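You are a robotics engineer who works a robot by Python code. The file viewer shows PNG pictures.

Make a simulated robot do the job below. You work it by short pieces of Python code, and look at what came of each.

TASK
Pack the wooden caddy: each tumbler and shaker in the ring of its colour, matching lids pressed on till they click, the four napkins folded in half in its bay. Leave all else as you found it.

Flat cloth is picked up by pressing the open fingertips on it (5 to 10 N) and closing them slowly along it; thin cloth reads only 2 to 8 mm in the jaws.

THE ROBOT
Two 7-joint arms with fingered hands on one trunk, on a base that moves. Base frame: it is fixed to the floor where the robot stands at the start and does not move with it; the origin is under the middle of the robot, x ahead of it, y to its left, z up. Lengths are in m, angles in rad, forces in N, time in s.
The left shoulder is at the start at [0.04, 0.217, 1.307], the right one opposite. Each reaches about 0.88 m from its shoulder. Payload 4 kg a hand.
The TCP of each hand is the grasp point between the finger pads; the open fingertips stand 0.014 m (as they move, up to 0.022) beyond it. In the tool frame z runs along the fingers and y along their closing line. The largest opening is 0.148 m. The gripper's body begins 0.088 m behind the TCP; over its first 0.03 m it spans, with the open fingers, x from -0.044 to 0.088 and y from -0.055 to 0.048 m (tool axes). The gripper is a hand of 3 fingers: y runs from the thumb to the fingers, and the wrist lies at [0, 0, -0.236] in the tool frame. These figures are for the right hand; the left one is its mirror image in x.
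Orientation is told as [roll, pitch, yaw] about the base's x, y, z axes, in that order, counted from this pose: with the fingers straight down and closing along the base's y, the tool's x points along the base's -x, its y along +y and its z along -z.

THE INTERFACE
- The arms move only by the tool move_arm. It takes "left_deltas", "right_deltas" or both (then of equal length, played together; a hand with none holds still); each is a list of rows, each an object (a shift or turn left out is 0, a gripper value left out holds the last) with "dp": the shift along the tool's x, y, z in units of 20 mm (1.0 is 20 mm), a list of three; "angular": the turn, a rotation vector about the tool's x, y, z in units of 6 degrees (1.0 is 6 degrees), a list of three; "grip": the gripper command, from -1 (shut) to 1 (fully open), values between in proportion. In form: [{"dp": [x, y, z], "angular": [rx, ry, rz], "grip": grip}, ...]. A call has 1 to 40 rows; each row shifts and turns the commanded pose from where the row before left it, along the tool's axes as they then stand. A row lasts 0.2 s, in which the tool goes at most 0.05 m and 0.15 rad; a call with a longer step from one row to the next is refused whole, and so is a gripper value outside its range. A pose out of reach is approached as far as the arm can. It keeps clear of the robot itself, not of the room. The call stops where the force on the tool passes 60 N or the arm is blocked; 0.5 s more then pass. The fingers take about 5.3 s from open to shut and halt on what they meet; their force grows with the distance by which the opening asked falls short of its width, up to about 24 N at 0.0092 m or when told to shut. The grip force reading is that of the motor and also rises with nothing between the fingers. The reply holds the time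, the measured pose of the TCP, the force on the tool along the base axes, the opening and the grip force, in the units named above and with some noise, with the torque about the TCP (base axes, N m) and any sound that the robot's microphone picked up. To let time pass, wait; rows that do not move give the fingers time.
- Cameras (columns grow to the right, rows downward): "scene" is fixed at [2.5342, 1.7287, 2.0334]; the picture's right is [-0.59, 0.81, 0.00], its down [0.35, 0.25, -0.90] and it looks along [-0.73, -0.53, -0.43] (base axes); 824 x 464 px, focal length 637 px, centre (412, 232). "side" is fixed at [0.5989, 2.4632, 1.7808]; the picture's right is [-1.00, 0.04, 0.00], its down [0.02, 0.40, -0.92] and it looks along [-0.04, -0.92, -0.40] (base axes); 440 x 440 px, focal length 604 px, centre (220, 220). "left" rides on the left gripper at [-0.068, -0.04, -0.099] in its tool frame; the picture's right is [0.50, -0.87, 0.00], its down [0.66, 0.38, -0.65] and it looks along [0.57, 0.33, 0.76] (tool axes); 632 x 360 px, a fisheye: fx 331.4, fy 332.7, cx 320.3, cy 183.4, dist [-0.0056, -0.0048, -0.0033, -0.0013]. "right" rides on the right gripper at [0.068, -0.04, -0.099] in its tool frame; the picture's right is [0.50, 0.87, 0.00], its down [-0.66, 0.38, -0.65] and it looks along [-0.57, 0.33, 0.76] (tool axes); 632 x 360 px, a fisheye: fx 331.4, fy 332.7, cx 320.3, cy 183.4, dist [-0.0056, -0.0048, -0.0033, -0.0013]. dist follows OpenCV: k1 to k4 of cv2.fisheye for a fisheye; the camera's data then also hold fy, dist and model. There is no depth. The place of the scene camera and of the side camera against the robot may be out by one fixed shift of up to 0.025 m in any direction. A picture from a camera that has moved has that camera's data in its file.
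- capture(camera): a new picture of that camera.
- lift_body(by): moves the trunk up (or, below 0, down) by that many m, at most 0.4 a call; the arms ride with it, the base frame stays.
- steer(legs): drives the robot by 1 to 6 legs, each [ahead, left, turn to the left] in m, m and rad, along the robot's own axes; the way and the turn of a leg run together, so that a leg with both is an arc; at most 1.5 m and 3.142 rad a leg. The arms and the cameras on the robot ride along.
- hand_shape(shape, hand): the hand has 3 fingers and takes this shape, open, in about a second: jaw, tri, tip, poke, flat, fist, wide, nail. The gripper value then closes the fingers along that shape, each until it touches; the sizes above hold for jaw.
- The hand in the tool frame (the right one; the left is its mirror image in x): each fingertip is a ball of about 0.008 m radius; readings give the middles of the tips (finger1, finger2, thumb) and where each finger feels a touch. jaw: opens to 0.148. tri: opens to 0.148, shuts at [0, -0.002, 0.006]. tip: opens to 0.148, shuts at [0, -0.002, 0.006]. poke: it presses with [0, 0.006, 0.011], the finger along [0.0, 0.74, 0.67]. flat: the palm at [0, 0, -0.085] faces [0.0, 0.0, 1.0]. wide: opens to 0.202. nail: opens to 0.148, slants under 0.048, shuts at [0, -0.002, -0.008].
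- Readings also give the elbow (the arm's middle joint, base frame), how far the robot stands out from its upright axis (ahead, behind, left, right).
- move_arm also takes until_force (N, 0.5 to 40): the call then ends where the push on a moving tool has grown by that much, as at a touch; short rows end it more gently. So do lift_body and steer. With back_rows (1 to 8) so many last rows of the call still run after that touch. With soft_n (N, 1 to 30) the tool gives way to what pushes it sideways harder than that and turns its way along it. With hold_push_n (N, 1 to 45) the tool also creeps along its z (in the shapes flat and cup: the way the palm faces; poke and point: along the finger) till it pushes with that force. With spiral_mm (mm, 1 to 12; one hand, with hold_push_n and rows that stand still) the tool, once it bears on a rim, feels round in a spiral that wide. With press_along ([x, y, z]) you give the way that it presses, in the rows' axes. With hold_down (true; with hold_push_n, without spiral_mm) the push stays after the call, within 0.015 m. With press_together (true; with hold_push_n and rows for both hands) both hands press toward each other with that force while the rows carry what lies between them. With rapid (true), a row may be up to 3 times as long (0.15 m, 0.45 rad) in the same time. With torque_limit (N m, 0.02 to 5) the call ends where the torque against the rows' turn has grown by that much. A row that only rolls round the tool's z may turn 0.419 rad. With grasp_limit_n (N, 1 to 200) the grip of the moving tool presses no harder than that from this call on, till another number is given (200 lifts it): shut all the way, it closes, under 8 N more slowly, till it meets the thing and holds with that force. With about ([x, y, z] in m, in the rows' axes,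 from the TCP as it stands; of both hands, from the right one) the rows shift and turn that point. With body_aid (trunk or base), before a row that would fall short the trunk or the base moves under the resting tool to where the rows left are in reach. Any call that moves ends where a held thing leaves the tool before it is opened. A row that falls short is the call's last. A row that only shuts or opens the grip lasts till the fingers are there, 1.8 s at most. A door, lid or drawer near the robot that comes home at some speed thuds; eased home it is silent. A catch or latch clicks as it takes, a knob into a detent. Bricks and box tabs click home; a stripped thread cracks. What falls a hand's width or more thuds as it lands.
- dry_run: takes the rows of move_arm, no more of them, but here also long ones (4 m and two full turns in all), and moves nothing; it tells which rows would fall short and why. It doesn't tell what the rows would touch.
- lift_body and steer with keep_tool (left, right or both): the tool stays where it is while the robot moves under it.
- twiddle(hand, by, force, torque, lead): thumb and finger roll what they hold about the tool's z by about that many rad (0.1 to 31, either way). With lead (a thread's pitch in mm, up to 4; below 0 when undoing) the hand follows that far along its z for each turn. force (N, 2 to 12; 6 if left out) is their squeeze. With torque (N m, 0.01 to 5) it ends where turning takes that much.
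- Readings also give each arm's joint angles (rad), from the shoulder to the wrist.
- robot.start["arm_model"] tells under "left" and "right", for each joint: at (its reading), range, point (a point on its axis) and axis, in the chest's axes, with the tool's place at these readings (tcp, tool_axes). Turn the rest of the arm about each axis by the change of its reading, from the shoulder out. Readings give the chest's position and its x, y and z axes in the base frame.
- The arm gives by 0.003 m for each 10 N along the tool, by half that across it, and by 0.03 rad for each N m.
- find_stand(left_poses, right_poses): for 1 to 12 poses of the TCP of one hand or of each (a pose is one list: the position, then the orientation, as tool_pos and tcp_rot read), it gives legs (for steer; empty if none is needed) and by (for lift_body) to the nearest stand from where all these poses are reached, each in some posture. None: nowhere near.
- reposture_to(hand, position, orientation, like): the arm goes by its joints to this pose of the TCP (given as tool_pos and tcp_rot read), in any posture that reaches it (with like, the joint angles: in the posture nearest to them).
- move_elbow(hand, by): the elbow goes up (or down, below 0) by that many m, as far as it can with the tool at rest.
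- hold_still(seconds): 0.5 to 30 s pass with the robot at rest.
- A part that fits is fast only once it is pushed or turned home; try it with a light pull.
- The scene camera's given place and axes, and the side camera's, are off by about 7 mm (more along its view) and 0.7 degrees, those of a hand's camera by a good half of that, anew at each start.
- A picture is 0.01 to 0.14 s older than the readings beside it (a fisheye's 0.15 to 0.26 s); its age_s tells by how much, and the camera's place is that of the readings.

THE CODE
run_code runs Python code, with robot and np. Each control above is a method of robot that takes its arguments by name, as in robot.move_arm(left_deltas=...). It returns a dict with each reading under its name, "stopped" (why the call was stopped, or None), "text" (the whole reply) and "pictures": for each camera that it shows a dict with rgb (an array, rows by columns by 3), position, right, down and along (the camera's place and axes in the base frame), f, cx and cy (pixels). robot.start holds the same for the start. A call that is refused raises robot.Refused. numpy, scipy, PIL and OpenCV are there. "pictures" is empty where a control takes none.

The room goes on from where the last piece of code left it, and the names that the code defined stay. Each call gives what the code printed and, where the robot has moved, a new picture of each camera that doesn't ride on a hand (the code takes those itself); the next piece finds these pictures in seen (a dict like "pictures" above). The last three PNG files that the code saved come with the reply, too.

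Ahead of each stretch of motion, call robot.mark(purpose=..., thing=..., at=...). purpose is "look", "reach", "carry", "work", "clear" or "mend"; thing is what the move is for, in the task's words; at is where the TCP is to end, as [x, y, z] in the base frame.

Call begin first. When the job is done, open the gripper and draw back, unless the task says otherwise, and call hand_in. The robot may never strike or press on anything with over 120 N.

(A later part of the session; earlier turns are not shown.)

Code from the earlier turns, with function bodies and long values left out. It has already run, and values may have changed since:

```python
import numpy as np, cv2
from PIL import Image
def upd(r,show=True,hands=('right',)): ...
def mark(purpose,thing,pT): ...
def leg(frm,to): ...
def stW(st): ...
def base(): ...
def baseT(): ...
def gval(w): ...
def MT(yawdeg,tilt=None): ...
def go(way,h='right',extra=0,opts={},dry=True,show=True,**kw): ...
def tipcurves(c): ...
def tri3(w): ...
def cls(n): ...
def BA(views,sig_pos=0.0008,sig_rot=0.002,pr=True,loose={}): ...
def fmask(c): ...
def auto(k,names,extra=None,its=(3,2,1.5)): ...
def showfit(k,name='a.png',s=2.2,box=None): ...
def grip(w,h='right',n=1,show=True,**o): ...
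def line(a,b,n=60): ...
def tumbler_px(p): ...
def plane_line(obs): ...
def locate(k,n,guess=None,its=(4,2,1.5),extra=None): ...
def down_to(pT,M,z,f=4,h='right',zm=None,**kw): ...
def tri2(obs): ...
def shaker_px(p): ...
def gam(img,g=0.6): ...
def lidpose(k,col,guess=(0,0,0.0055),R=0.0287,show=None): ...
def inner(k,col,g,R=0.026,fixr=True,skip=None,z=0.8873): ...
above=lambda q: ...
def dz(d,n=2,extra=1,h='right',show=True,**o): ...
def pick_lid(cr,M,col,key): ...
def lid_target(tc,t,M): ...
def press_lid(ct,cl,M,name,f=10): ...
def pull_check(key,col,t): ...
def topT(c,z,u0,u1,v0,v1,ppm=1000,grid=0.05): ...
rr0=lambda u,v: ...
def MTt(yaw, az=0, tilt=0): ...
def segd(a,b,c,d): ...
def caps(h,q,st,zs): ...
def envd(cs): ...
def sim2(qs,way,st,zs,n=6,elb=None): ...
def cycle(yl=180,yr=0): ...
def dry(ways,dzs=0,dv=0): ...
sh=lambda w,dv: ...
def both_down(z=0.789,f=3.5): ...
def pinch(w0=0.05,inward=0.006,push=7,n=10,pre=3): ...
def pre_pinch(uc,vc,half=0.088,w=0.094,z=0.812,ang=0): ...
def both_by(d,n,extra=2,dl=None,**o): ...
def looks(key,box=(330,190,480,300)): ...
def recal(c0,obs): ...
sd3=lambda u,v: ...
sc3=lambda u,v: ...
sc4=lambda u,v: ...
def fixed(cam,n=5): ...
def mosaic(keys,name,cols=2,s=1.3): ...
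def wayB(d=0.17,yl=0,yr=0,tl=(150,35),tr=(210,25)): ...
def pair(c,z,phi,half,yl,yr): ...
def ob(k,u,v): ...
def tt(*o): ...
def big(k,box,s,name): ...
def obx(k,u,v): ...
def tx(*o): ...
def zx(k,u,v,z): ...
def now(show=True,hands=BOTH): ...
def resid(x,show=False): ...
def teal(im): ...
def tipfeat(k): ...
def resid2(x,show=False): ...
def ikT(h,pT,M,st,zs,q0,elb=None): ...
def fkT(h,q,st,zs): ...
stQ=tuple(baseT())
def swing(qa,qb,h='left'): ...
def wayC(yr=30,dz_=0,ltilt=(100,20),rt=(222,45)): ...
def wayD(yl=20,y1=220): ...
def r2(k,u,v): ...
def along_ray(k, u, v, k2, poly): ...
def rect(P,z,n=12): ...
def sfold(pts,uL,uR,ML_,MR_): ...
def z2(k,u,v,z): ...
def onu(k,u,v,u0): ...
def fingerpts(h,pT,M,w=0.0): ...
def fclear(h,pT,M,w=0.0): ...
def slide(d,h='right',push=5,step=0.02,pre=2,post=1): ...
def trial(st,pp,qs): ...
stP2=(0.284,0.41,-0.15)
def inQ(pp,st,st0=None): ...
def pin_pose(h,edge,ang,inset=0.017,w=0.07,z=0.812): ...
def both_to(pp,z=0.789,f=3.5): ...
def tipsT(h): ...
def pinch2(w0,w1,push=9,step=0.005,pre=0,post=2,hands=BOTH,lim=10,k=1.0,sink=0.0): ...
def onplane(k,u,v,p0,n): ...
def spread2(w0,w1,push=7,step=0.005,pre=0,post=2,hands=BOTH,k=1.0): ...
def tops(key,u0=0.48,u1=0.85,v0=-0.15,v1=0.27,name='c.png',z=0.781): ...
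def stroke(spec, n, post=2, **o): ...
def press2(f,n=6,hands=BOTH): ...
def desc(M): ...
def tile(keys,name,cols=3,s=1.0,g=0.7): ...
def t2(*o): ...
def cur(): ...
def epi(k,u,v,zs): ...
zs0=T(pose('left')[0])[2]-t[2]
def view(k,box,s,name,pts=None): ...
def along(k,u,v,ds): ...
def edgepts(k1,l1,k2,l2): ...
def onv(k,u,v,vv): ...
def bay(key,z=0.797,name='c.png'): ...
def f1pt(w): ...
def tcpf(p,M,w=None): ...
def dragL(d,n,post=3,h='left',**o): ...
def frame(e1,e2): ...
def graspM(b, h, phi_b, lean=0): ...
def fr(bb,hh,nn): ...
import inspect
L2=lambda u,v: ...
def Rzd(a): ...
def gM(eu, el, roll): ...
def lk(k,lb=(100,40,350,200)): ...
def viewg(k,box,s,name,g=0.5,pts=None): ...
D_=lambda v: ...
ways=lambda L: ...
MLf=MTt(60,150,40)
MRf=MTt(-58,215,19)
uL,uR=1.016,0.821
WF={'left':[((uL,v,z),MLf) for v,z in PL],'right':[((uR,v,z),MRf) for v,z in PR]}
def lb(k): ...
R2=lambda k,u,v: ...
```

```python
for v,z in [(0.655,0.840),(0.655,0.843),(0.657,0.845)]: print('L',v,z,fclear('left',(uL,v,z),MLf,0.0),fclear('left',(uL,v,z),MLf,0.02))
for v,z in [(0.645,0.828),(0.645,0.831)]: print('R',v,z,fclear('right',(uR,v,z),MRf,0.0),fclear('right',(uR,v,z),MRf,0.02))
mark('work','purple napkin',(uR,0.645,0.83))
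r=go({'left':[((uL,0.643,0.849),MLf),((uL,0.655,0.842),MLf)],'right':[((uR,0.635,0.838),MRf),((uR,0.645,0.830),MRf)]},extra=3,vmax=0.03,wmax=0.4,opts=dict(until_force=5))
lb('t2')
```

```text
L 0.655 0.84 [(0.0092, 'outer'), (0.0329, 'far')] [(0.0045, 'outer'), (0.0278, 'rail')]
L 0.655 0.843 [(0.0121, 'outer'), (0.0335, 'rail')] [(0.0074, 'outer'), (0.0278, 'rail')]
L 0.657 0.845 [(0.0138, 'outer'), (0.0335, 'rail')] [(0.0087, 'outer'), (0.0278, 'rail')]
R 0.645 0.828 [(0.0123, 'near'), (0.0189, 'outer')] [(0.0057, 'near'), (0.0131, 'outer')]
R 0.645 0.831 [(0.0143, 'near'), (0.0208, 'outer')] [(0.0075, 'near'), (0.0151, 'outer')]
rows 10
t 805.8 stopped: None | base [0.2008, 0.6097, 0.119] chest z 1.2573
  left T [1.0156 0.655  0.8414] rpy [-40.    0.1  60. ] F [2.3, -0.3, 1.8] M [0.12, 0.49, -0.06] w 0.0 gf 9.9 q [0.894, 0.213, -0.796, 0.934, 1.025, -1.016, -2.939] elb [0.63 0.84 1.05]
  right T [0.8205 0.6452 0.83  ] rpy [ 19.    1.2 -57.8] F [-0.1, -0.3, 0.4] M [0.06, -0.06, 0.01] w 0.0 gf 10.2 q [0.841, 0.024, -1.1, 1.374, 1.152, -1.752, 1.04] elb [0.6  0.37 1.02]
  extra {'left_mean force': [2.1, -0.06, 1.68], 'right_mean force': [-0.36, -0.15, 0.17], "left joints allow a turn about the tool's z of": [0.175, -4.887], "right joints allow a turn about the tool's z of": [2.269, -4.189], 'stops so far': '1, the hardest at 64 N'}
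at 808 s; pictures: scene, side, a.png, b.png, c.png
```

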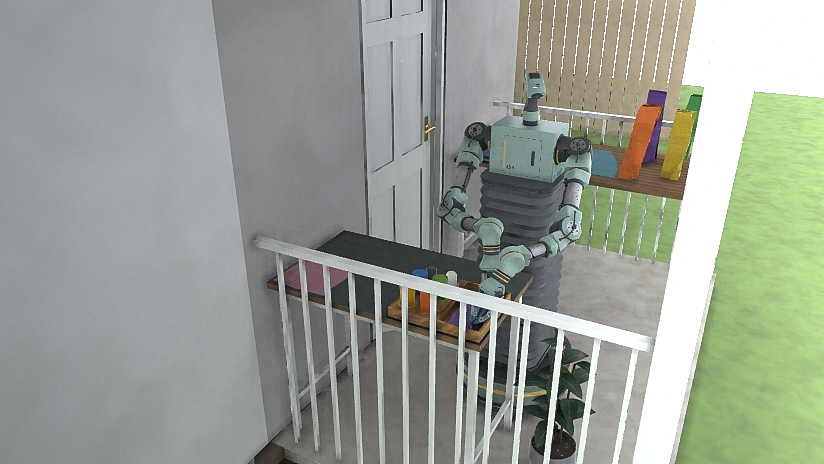

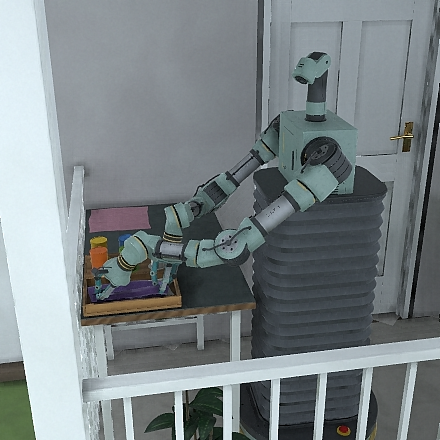

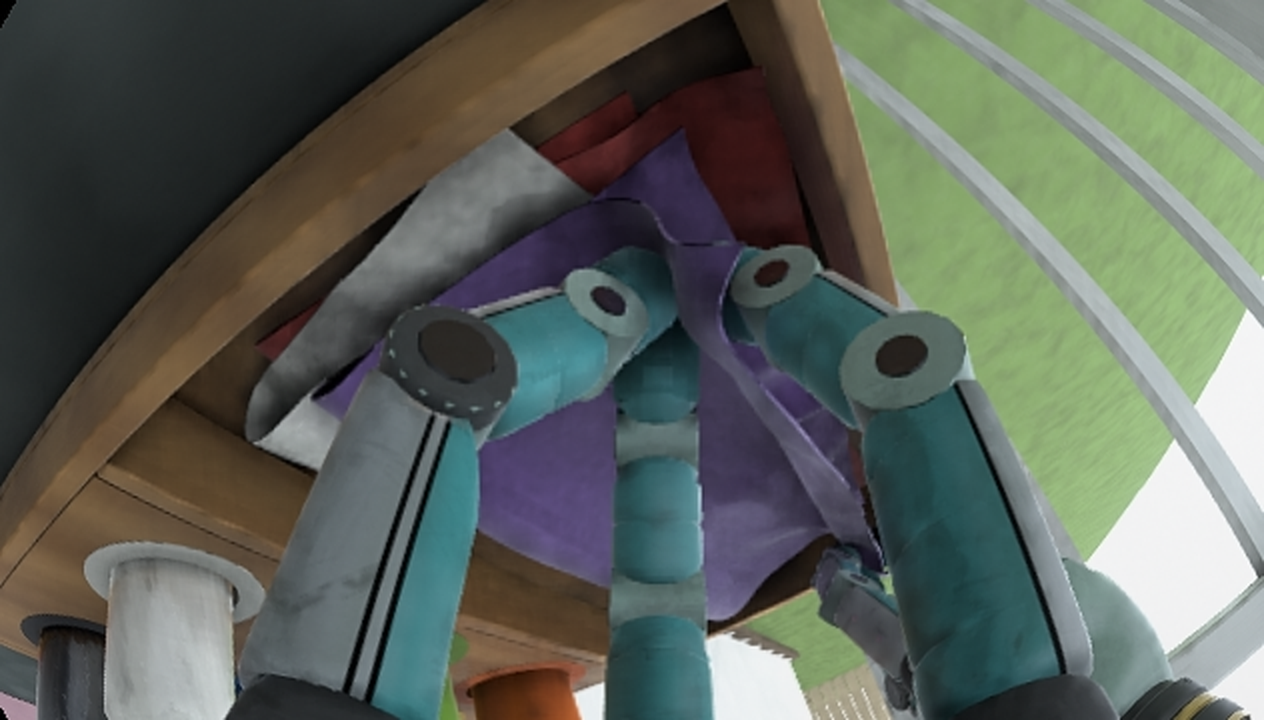

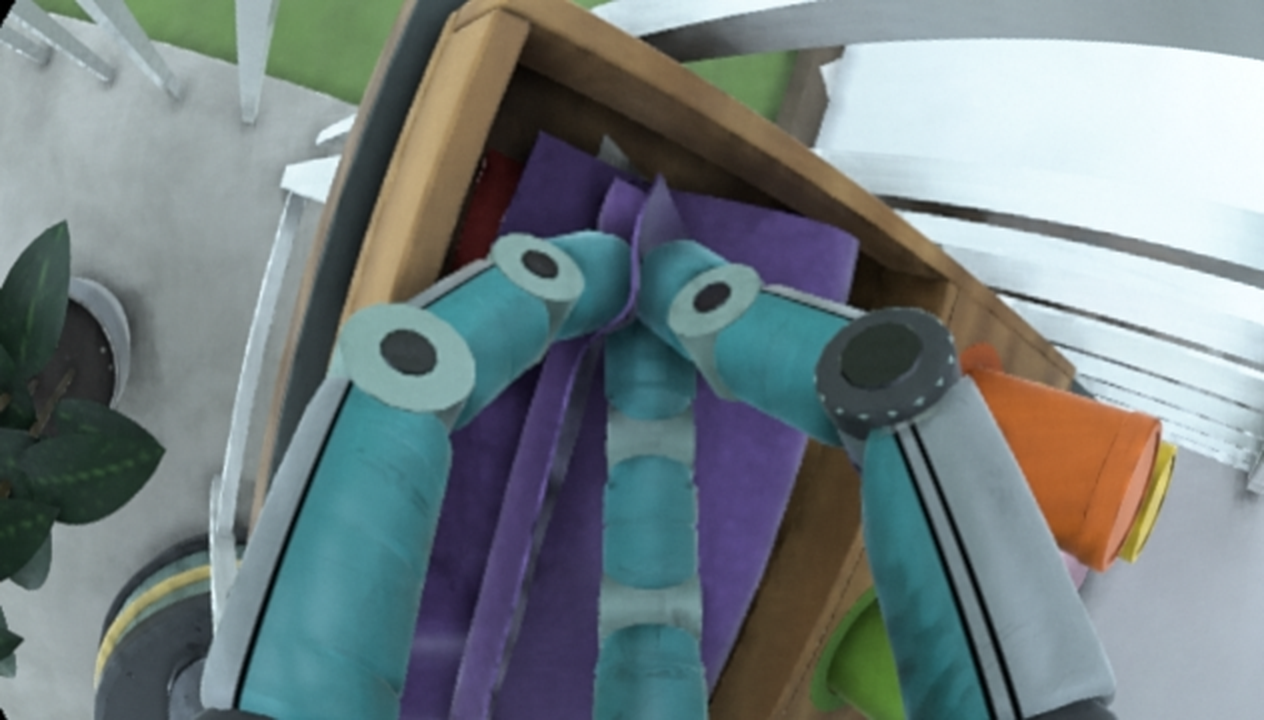

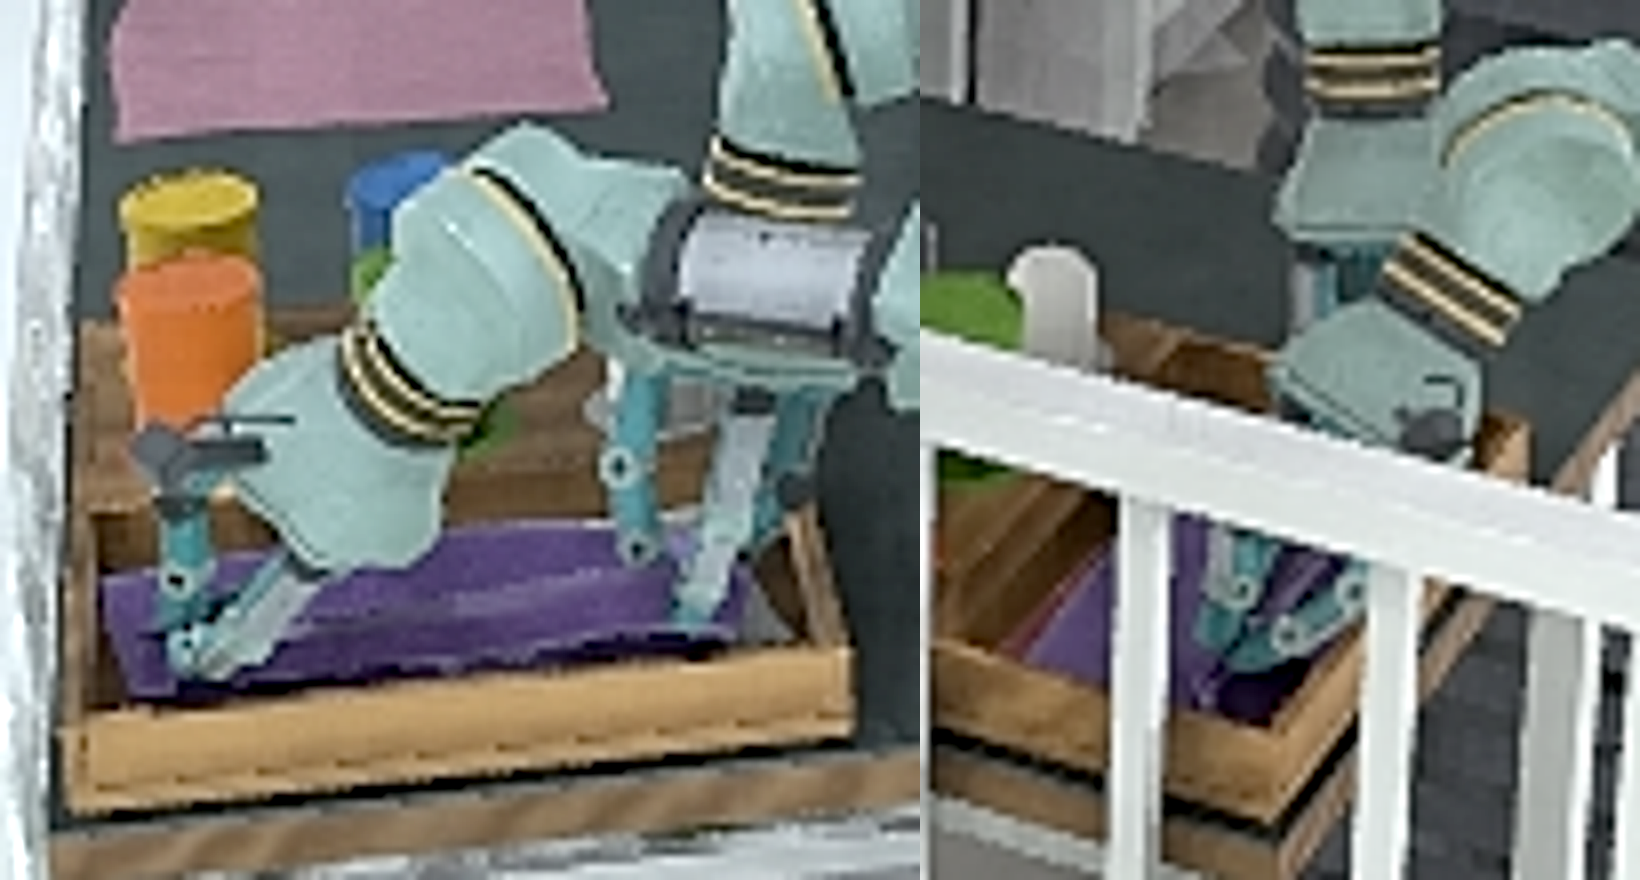

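```python
print('fold',z2('t2r',315,397,0.812),z2('t2l',858,240,0.812),'lower corners',z2('t2r',683,128,0.798),z2('t2l',541,131,0.803))
mark('clear','purple napkin',(0.815,0.66,0.93))
upd(robot.move_arm(left_deltas=[{'grip':gval(0.02)},{},{}],right_deltas=[{'grip':gval(0.02)},{},{}]),False)
r=go({'left':[((uL,0.663,0.855),MLf),((uL-0.002,0.675,0.885),MLf),((1.0,0.675,0.95),MLf)],'right':[((uR,0.654,0.845),MRf),((uR,0.666,0.875),MRf),((0.81,0.655,0.94),MRf)]},extra=4,vmax=0.05,wmax=0.4)
lb('t3')
```

```text
fold [0.8, 0.571, 0.812] [1.058, 0.565, 0.812] lower corners [0.804, 0.669, 0.798] [1.047, 0.671, 0.803]
rows 17
t 813.2 stopped: None | base [0.2008, 0.6097, 0.119] chest z 1.258
  left T [1.0006 0.6752 0.9504] rpy [-40.2  -0.3  60. ] F [2.5, 0.5, 1.4] M [0.02, 0.41, -0.15] w 0.0204 gf 0.2 q [0.946, 0.342, -0.749, 1.293, 1.145, -1.379, -2.672] elb [0.63 0.89 1.07]
  right T [0.8107 0.6549 0.9399] rpy [ 18.9   0.7 -57.7] F [-0.3, 0.6, -0.2] M [-0.08, -0.04, -0.04] w 0.02 gf 0.1 q [0.997, 0.012, -1.068, 1.559, 1.452, -2.101, 1.342] elb [0.64 0.37 1.07]
  extra {'left_mean force': [2.46, 0.56, 1.27], 'right_mean force': [-0.33, 0.3, -0.12], "left joints allow a turn about the tool's z of": [0.349, -3.665], "right joints allow a turn about the tool's z of": [1.745, -4.363], 'stops so far': '1, the hardest at 64 N'}
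at 813 s; pictures: scene, side, a.png, b.png, c.png
```

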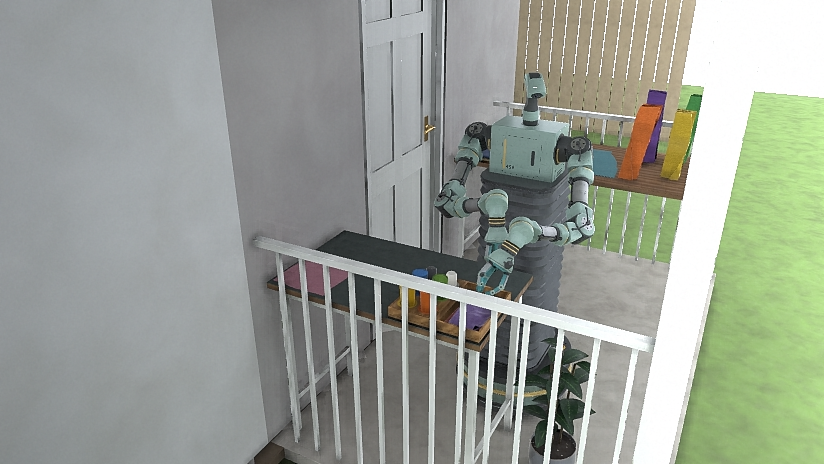

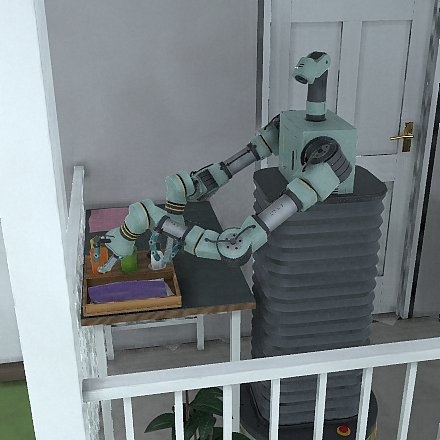

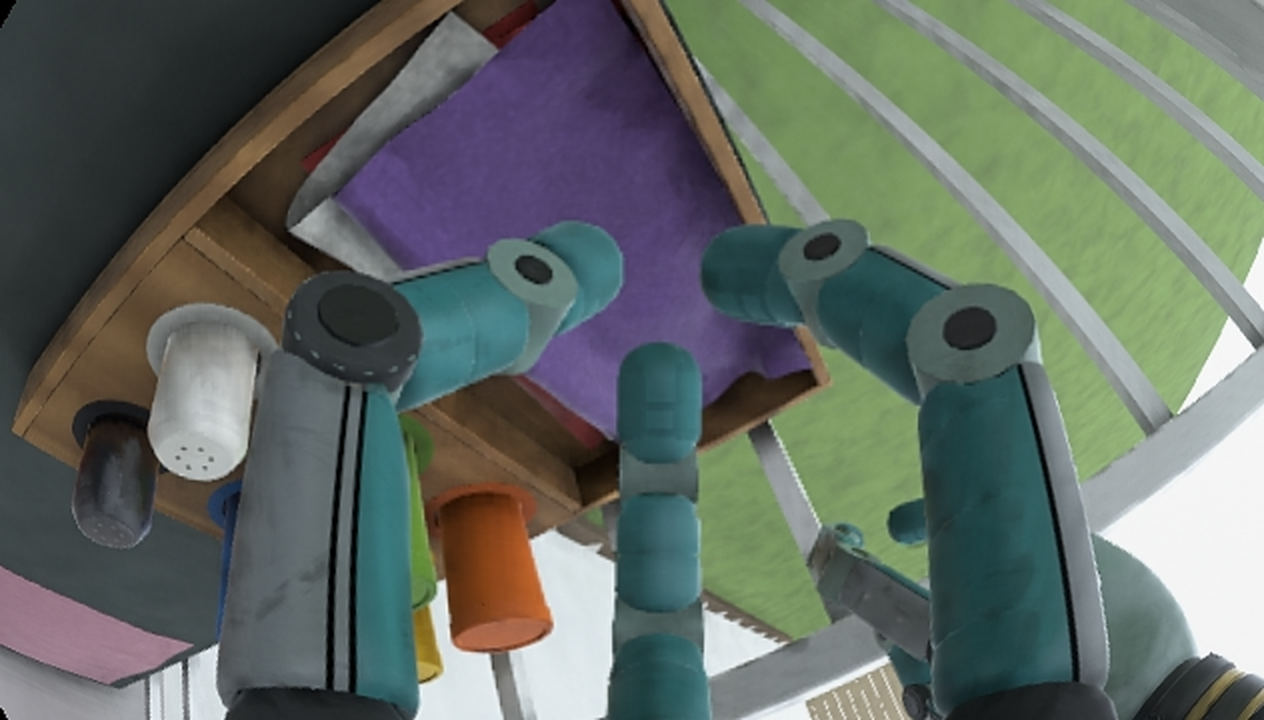

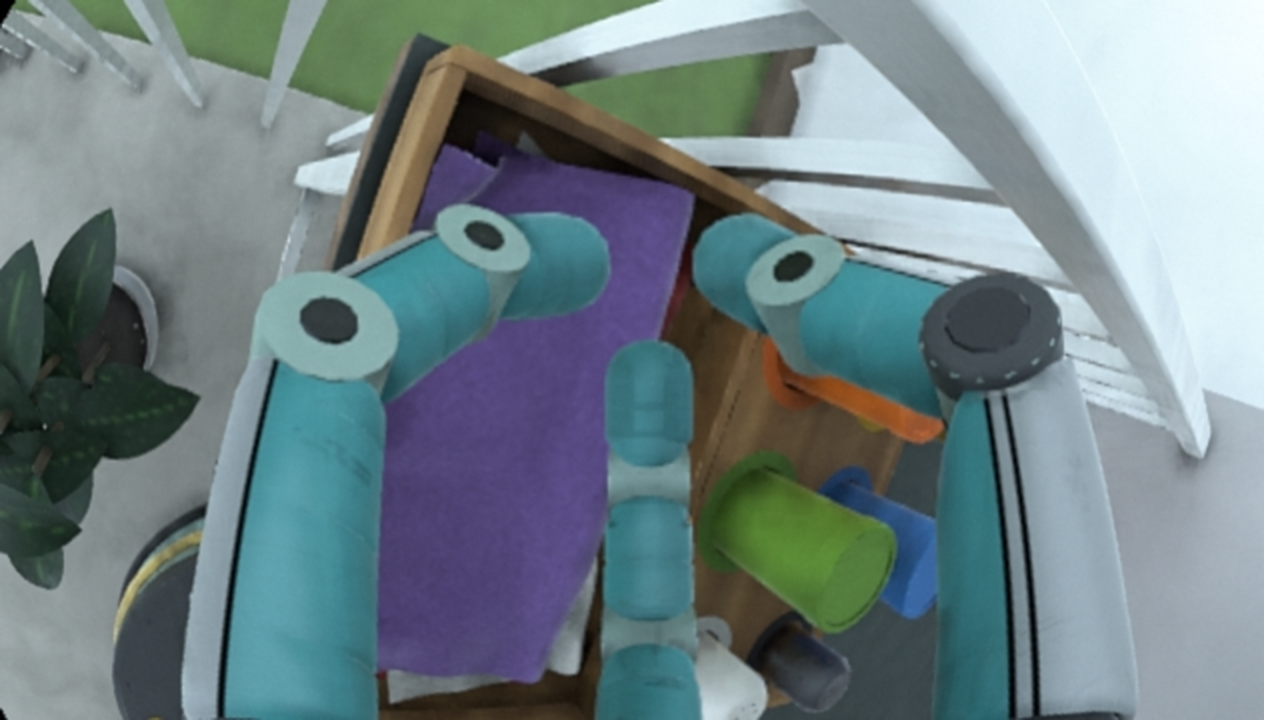

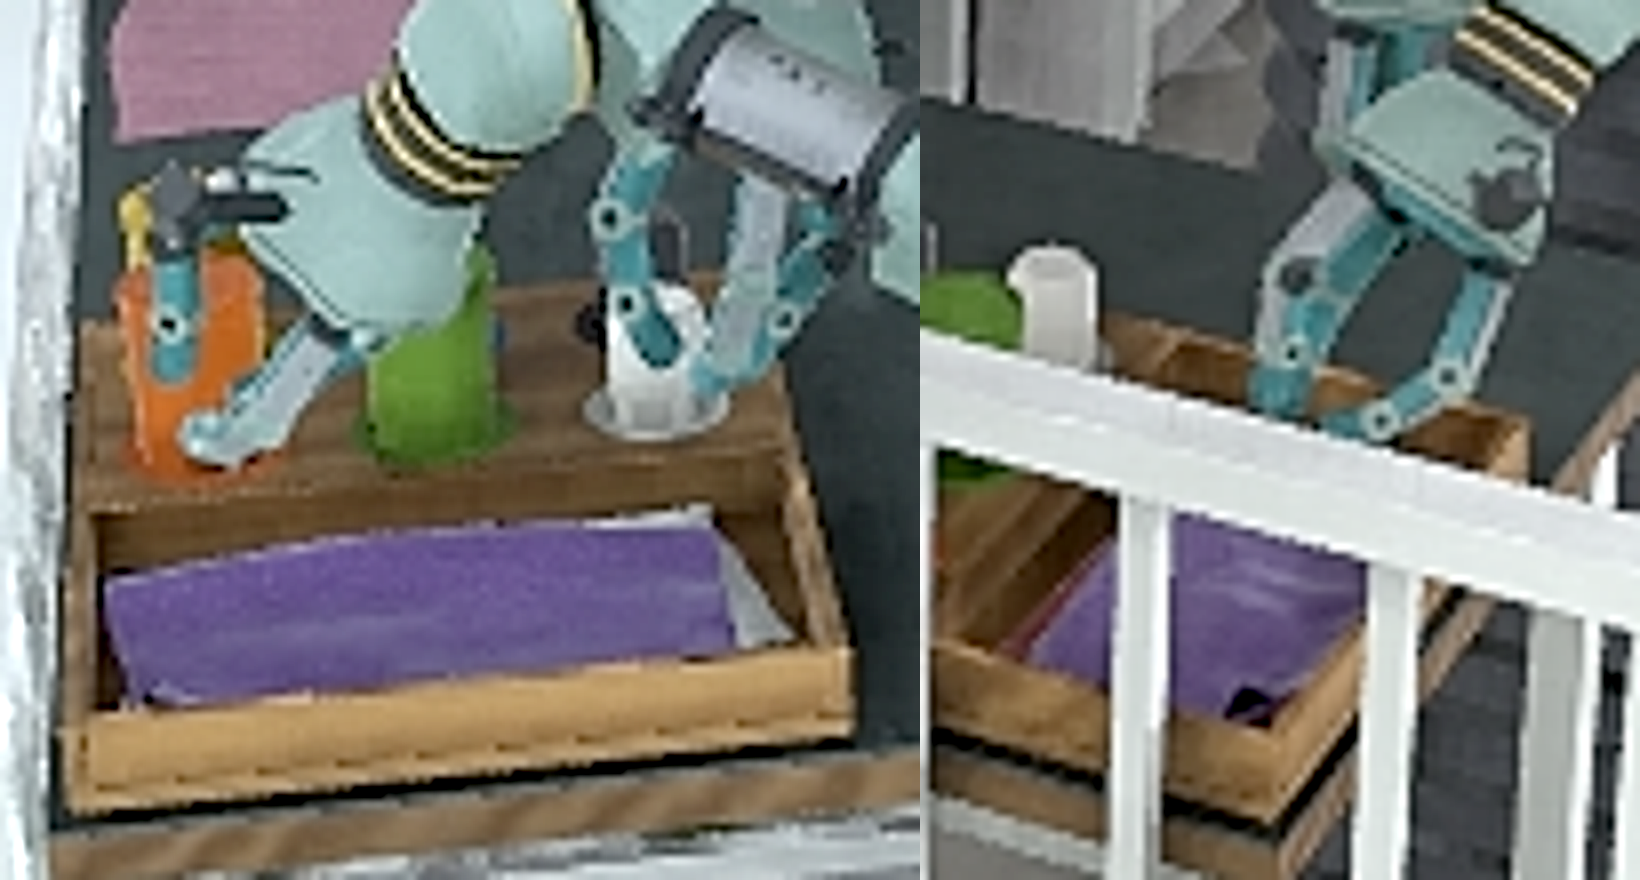

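```python
bay('t3',0.808)
view('t3l',(170,30,380,130),6,'b.png'); view('t3r',(130,0,430,230),4,'a.png')
```

```text
at 813 s; pictures: c.png, b.png, a.png
```

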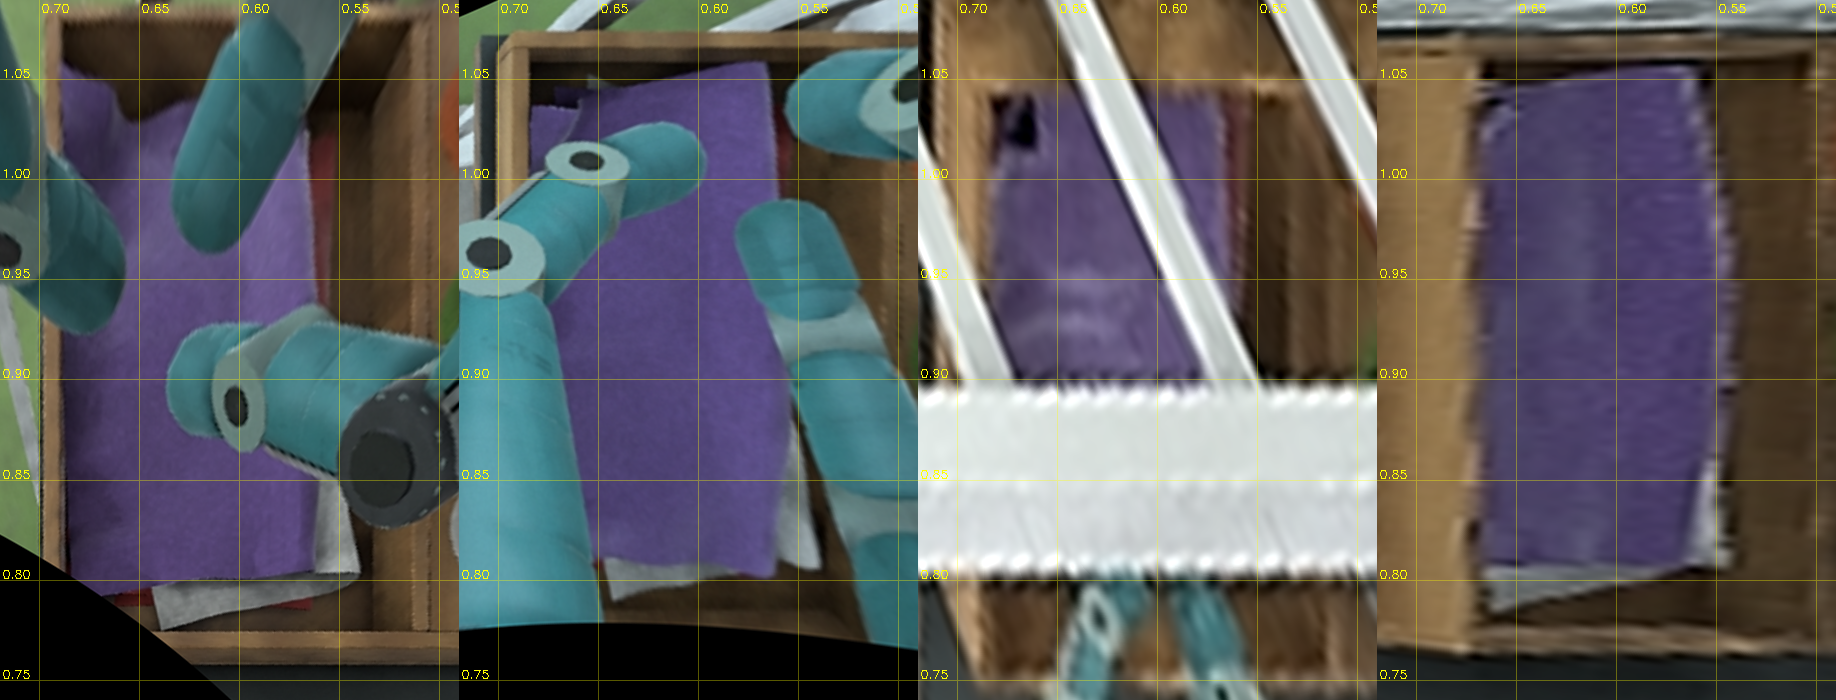

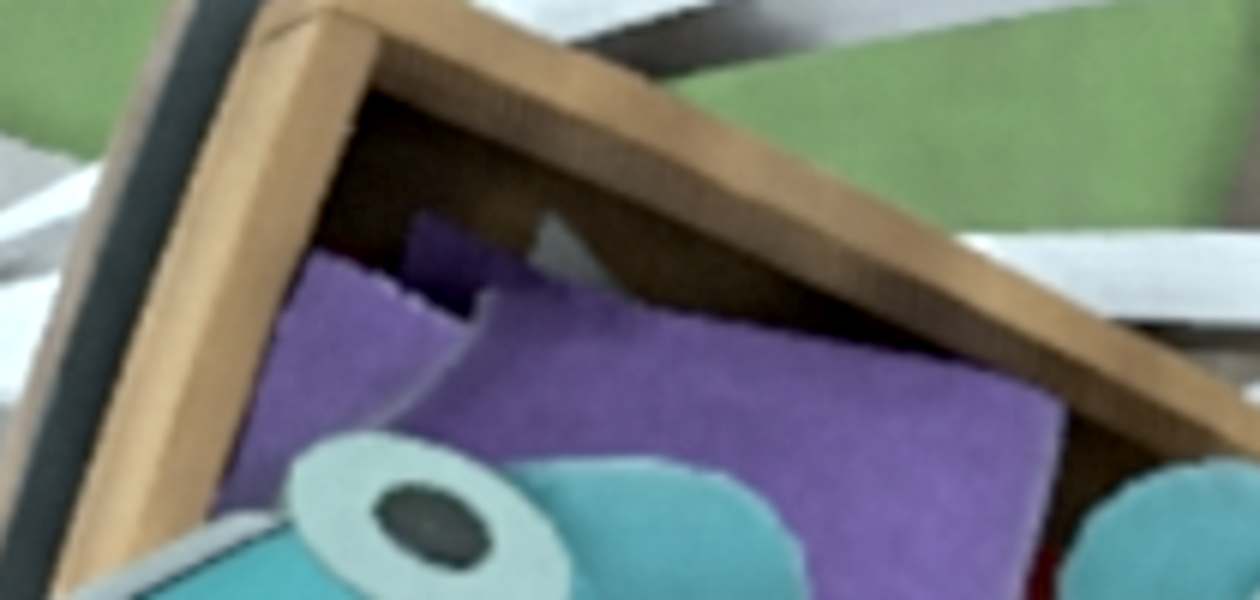

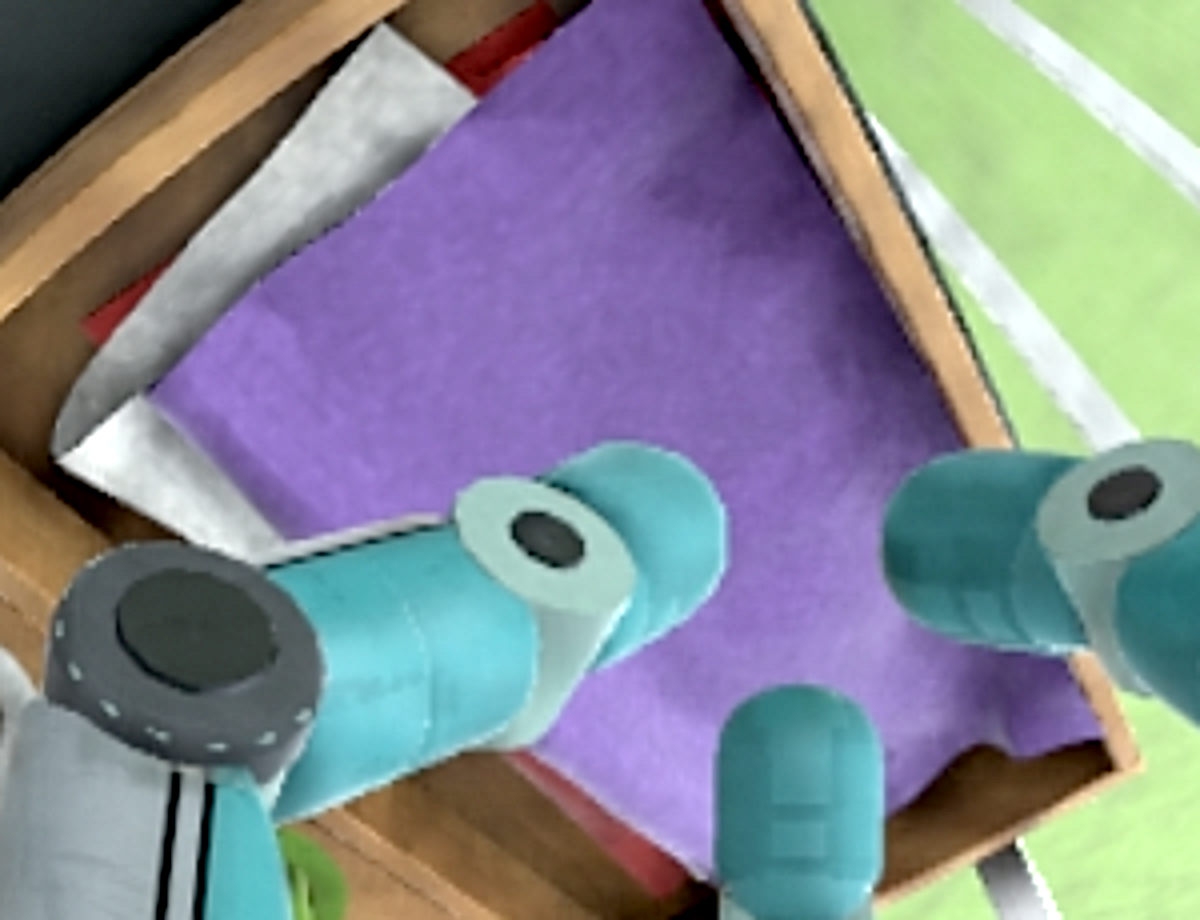

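```python
print(stQ,stP2,zs0); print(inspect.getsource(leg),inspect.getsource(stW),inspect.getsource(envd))
Lsb=((0.765,0.665,1.045),MTt(181,142,77))
for dv in (-0.19,-0.23):
    st=(stQ[0],stQ[1]+dv,stQ[2])
    way=[('up',{'right':((0.81,0.55,1.0),MTt(-70,215,15)),'left':((0.93,0.70,1.02),MTt(100,148,52))}),
         ('pre',{'right':((0.87,-0.015-dv,0.96),MT(-135)),'left':Lsb})]
    q=sim2(cur(),way,stQ,zs0)
    way=[('above',{'right':((0.88,-0.015,0.86),MT(-135))}),('down',{'right':((0.88,-0.015,0.785),MT(-135))}),('lift',{'right':((0.87,0.0,1.0),MTt(-115,200,5))}),
         ('mid',{'right':((0.85,0.13,1.16),MTt(-50,215,8))}),('end',{'right':((0.83,0.531+dv,1.2),MTt(28,-130,10))})]
    sim2(q,way,st,zs0)
```

```text
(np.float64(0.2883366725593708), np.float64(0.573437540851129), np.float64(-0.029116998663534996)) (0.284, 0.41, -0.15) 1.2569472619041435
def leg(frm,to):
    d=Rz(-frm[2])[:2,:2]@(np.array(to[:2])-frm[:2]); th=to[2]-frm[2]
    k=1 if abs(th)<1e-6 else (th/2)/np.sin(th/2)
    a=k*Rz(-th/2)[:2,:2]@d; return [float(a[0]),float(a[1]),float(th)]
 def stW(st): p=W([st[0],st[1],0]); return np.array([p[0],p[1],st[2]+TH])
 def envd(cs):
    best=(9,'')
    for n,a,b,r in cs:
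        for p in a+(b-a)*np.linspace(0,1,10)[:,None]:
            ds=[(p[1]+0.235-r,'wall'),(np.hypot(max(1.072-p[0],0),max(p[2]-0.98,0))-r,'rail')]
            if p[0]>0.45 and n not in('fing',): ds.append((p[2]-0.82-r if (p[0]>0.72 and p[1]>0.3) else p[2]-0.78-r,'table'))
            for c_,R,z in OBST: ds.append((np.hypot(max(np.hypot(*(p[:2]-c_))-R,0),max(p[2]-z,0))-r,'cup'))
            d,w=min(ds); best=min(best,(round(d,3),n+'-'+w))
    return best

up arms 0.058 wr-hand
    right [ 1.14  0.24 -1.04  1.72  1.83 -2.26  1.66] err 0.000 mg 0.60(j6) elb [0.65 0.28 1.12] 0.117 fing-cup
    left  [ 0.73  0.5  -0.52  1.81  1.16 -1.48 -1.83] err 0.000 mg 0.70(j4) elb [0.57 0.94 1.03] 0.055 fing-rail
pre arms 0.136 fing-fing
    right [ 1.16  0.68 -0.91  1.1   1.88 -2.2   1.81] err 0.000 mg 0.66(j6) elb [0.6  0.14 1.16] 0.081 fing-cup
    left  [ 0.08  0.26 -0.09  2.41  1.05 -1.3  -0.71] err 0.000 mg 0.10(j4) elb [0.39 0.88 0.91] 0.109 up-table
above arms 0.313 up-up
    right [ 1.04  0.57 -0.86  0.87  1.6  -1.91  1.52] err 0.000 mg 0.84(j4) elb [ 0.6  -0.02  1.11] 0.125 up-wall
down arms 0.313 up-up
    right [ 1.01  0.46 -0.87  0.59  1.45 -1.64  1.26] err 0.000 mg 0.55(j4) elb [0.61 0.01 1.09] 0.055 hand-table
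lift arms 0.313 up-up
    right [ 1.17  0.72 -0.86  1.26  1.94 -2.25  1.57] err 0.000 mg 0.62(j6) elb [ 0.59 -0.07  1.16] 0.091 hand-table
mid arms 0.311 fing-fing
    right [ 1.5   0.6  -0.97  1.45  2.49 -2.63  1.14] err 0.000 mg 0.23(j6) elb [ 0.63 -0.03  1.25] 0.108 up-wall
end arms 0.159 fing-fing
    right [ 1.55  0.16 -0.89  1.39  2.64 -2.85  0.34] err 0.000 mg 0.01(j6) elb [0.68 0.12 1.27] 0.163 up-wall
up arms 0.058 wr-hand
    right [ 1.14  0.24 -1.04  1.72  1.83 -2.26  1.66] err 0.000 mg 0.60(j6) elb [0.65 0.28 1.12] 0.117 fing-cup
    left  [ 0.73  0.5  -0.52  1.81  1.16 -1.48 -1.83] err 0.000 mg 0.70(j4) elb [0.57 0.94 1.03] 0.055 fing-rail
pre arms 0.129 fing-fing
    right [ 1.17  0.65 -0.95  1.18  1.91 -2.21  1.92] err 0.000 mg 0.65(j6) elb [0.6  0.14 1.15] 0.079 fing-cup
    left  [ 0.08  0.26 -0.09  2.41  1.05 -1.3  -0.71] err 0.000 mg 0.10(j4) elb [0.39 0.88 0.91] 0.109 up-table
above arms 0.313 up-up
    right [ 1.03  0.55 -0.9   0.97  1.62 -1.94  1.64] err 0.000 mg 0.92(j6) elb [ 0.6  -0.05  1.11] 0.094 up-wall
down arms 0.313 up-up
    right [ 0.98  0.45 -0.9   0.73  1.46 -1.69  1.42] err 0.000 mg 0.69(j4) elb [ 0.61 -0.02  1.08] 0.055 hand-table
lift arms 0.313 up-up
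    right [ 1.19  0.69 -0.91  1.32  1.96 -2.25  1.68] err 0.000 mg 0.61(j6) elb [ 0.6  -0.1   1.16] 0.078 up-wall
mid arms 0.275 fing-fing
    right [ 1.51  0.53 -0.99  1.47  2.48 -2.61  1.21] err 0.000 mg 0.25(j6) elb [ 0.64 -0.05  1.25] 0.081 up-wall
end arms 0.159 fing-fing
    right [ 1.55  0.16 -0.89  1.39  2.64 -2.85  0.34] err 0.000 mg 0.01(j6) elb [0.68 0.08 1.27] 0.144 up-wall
at 813 s; pictures: none, as the robot has not moved
```

```python
dv=-0.20; stK=(stQ[0],stQ[1]+dv,stQ[2])
Lsb=((0.76,0.69,1.05),MTt(181,142,77),0.054)
mark('reach','pink napkin',(0.88,-0.015,0.90))
r=go({'right':[((0.81,0.56,1.0),MTt(-68,215,15),0.05),((0.84,0.36,1.0),MTt(-105,215,6),0.10),((0.87,-0.005-dv,0.93),MT(-135),0.125)],
      'left':[((0.95,0.69,1.01),MTt(85,148,47),0.03),((0.85,0.70,1.045),MTt(135,145,63),0.045),Lsb]},vmax=0.16,wmax=0.55)
lg=leg(base(),stW(stK)); print(lg)
r=upd(robot.steer(legs=[lg]),True,('left','right')); print(baseT())
looks('k0',(260,230,400,333))
```

```text
rows 23
t 819.2 stopped: None | base [0.2008, 0.6097, 0.119] chest z 1.2578
  right T [0.8686 0.1949 0.9286] rpy [  -0.1   -0.1 -135.1] F [0.3, 1.0, 0.1] M [-0.21, 0.04, -0.02] w 0.1248 gf 0.0 q [1.108, 0.672, -0.923, 1.134, 1.826, -2.121, 1.805] elb [0.59 0.14 1.14]
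  left T [0.7598 0.6886 1.0511] rpy [  69.6   49.3 -143.7] F [4.3, -0.4, 3.8] M [0.4, 0.67, -0.3] w 0.0532 gf 0.1 q [0.07, 0.305, -0.03, 2.426, 1.126, -1.311, -0.71] elb [0.39 0.9  0.91]
  extra {"left joints allow a turn about the tool's z of": [4.538, -2.094], "right joints allow a turn about the tool's z of": [1.222, -4.887], 'stops so far': '1, the hardest at 64 N'}
[0.007987563182010535, -0.2012480515234786, -0.0049999999999999906]
t 821.2 stopped: None | base [0.2272, 0.4137, 0.11] chest z 1.2578
  left T [0.7639 0.4893 1.0511] rpy [  69.5   49.3 -144.4] F [4.2, -0.5, 3.7] M [0.41, 0.64, -0.27] w 0.0532 gf 0.1 q [0.07, 0.305, -0.03, 2.426, 1.126, -1.311, -0.71] elb [0.39 0.7  0.91]
  right T [ 0.8675 -0.0055  0.9282] rpy [  -0.1    0.  -135.7] F [0.8, 0.3, 0.8] M [-0.08, 0.15, -0.01] w 0.1248 gf 0.0 q [1.108, 0.672, -0.922, 1.133, 1.826, -2.121, 1.805] elb [ 0.59 -0.06  1.14]
  extra {'stops so far': '1, the hardest at 64 N'}
[ 0.2839  0.3771 -0.0331]
at 821 s; pictures: scene, side, a.png, b.png, c.png
```

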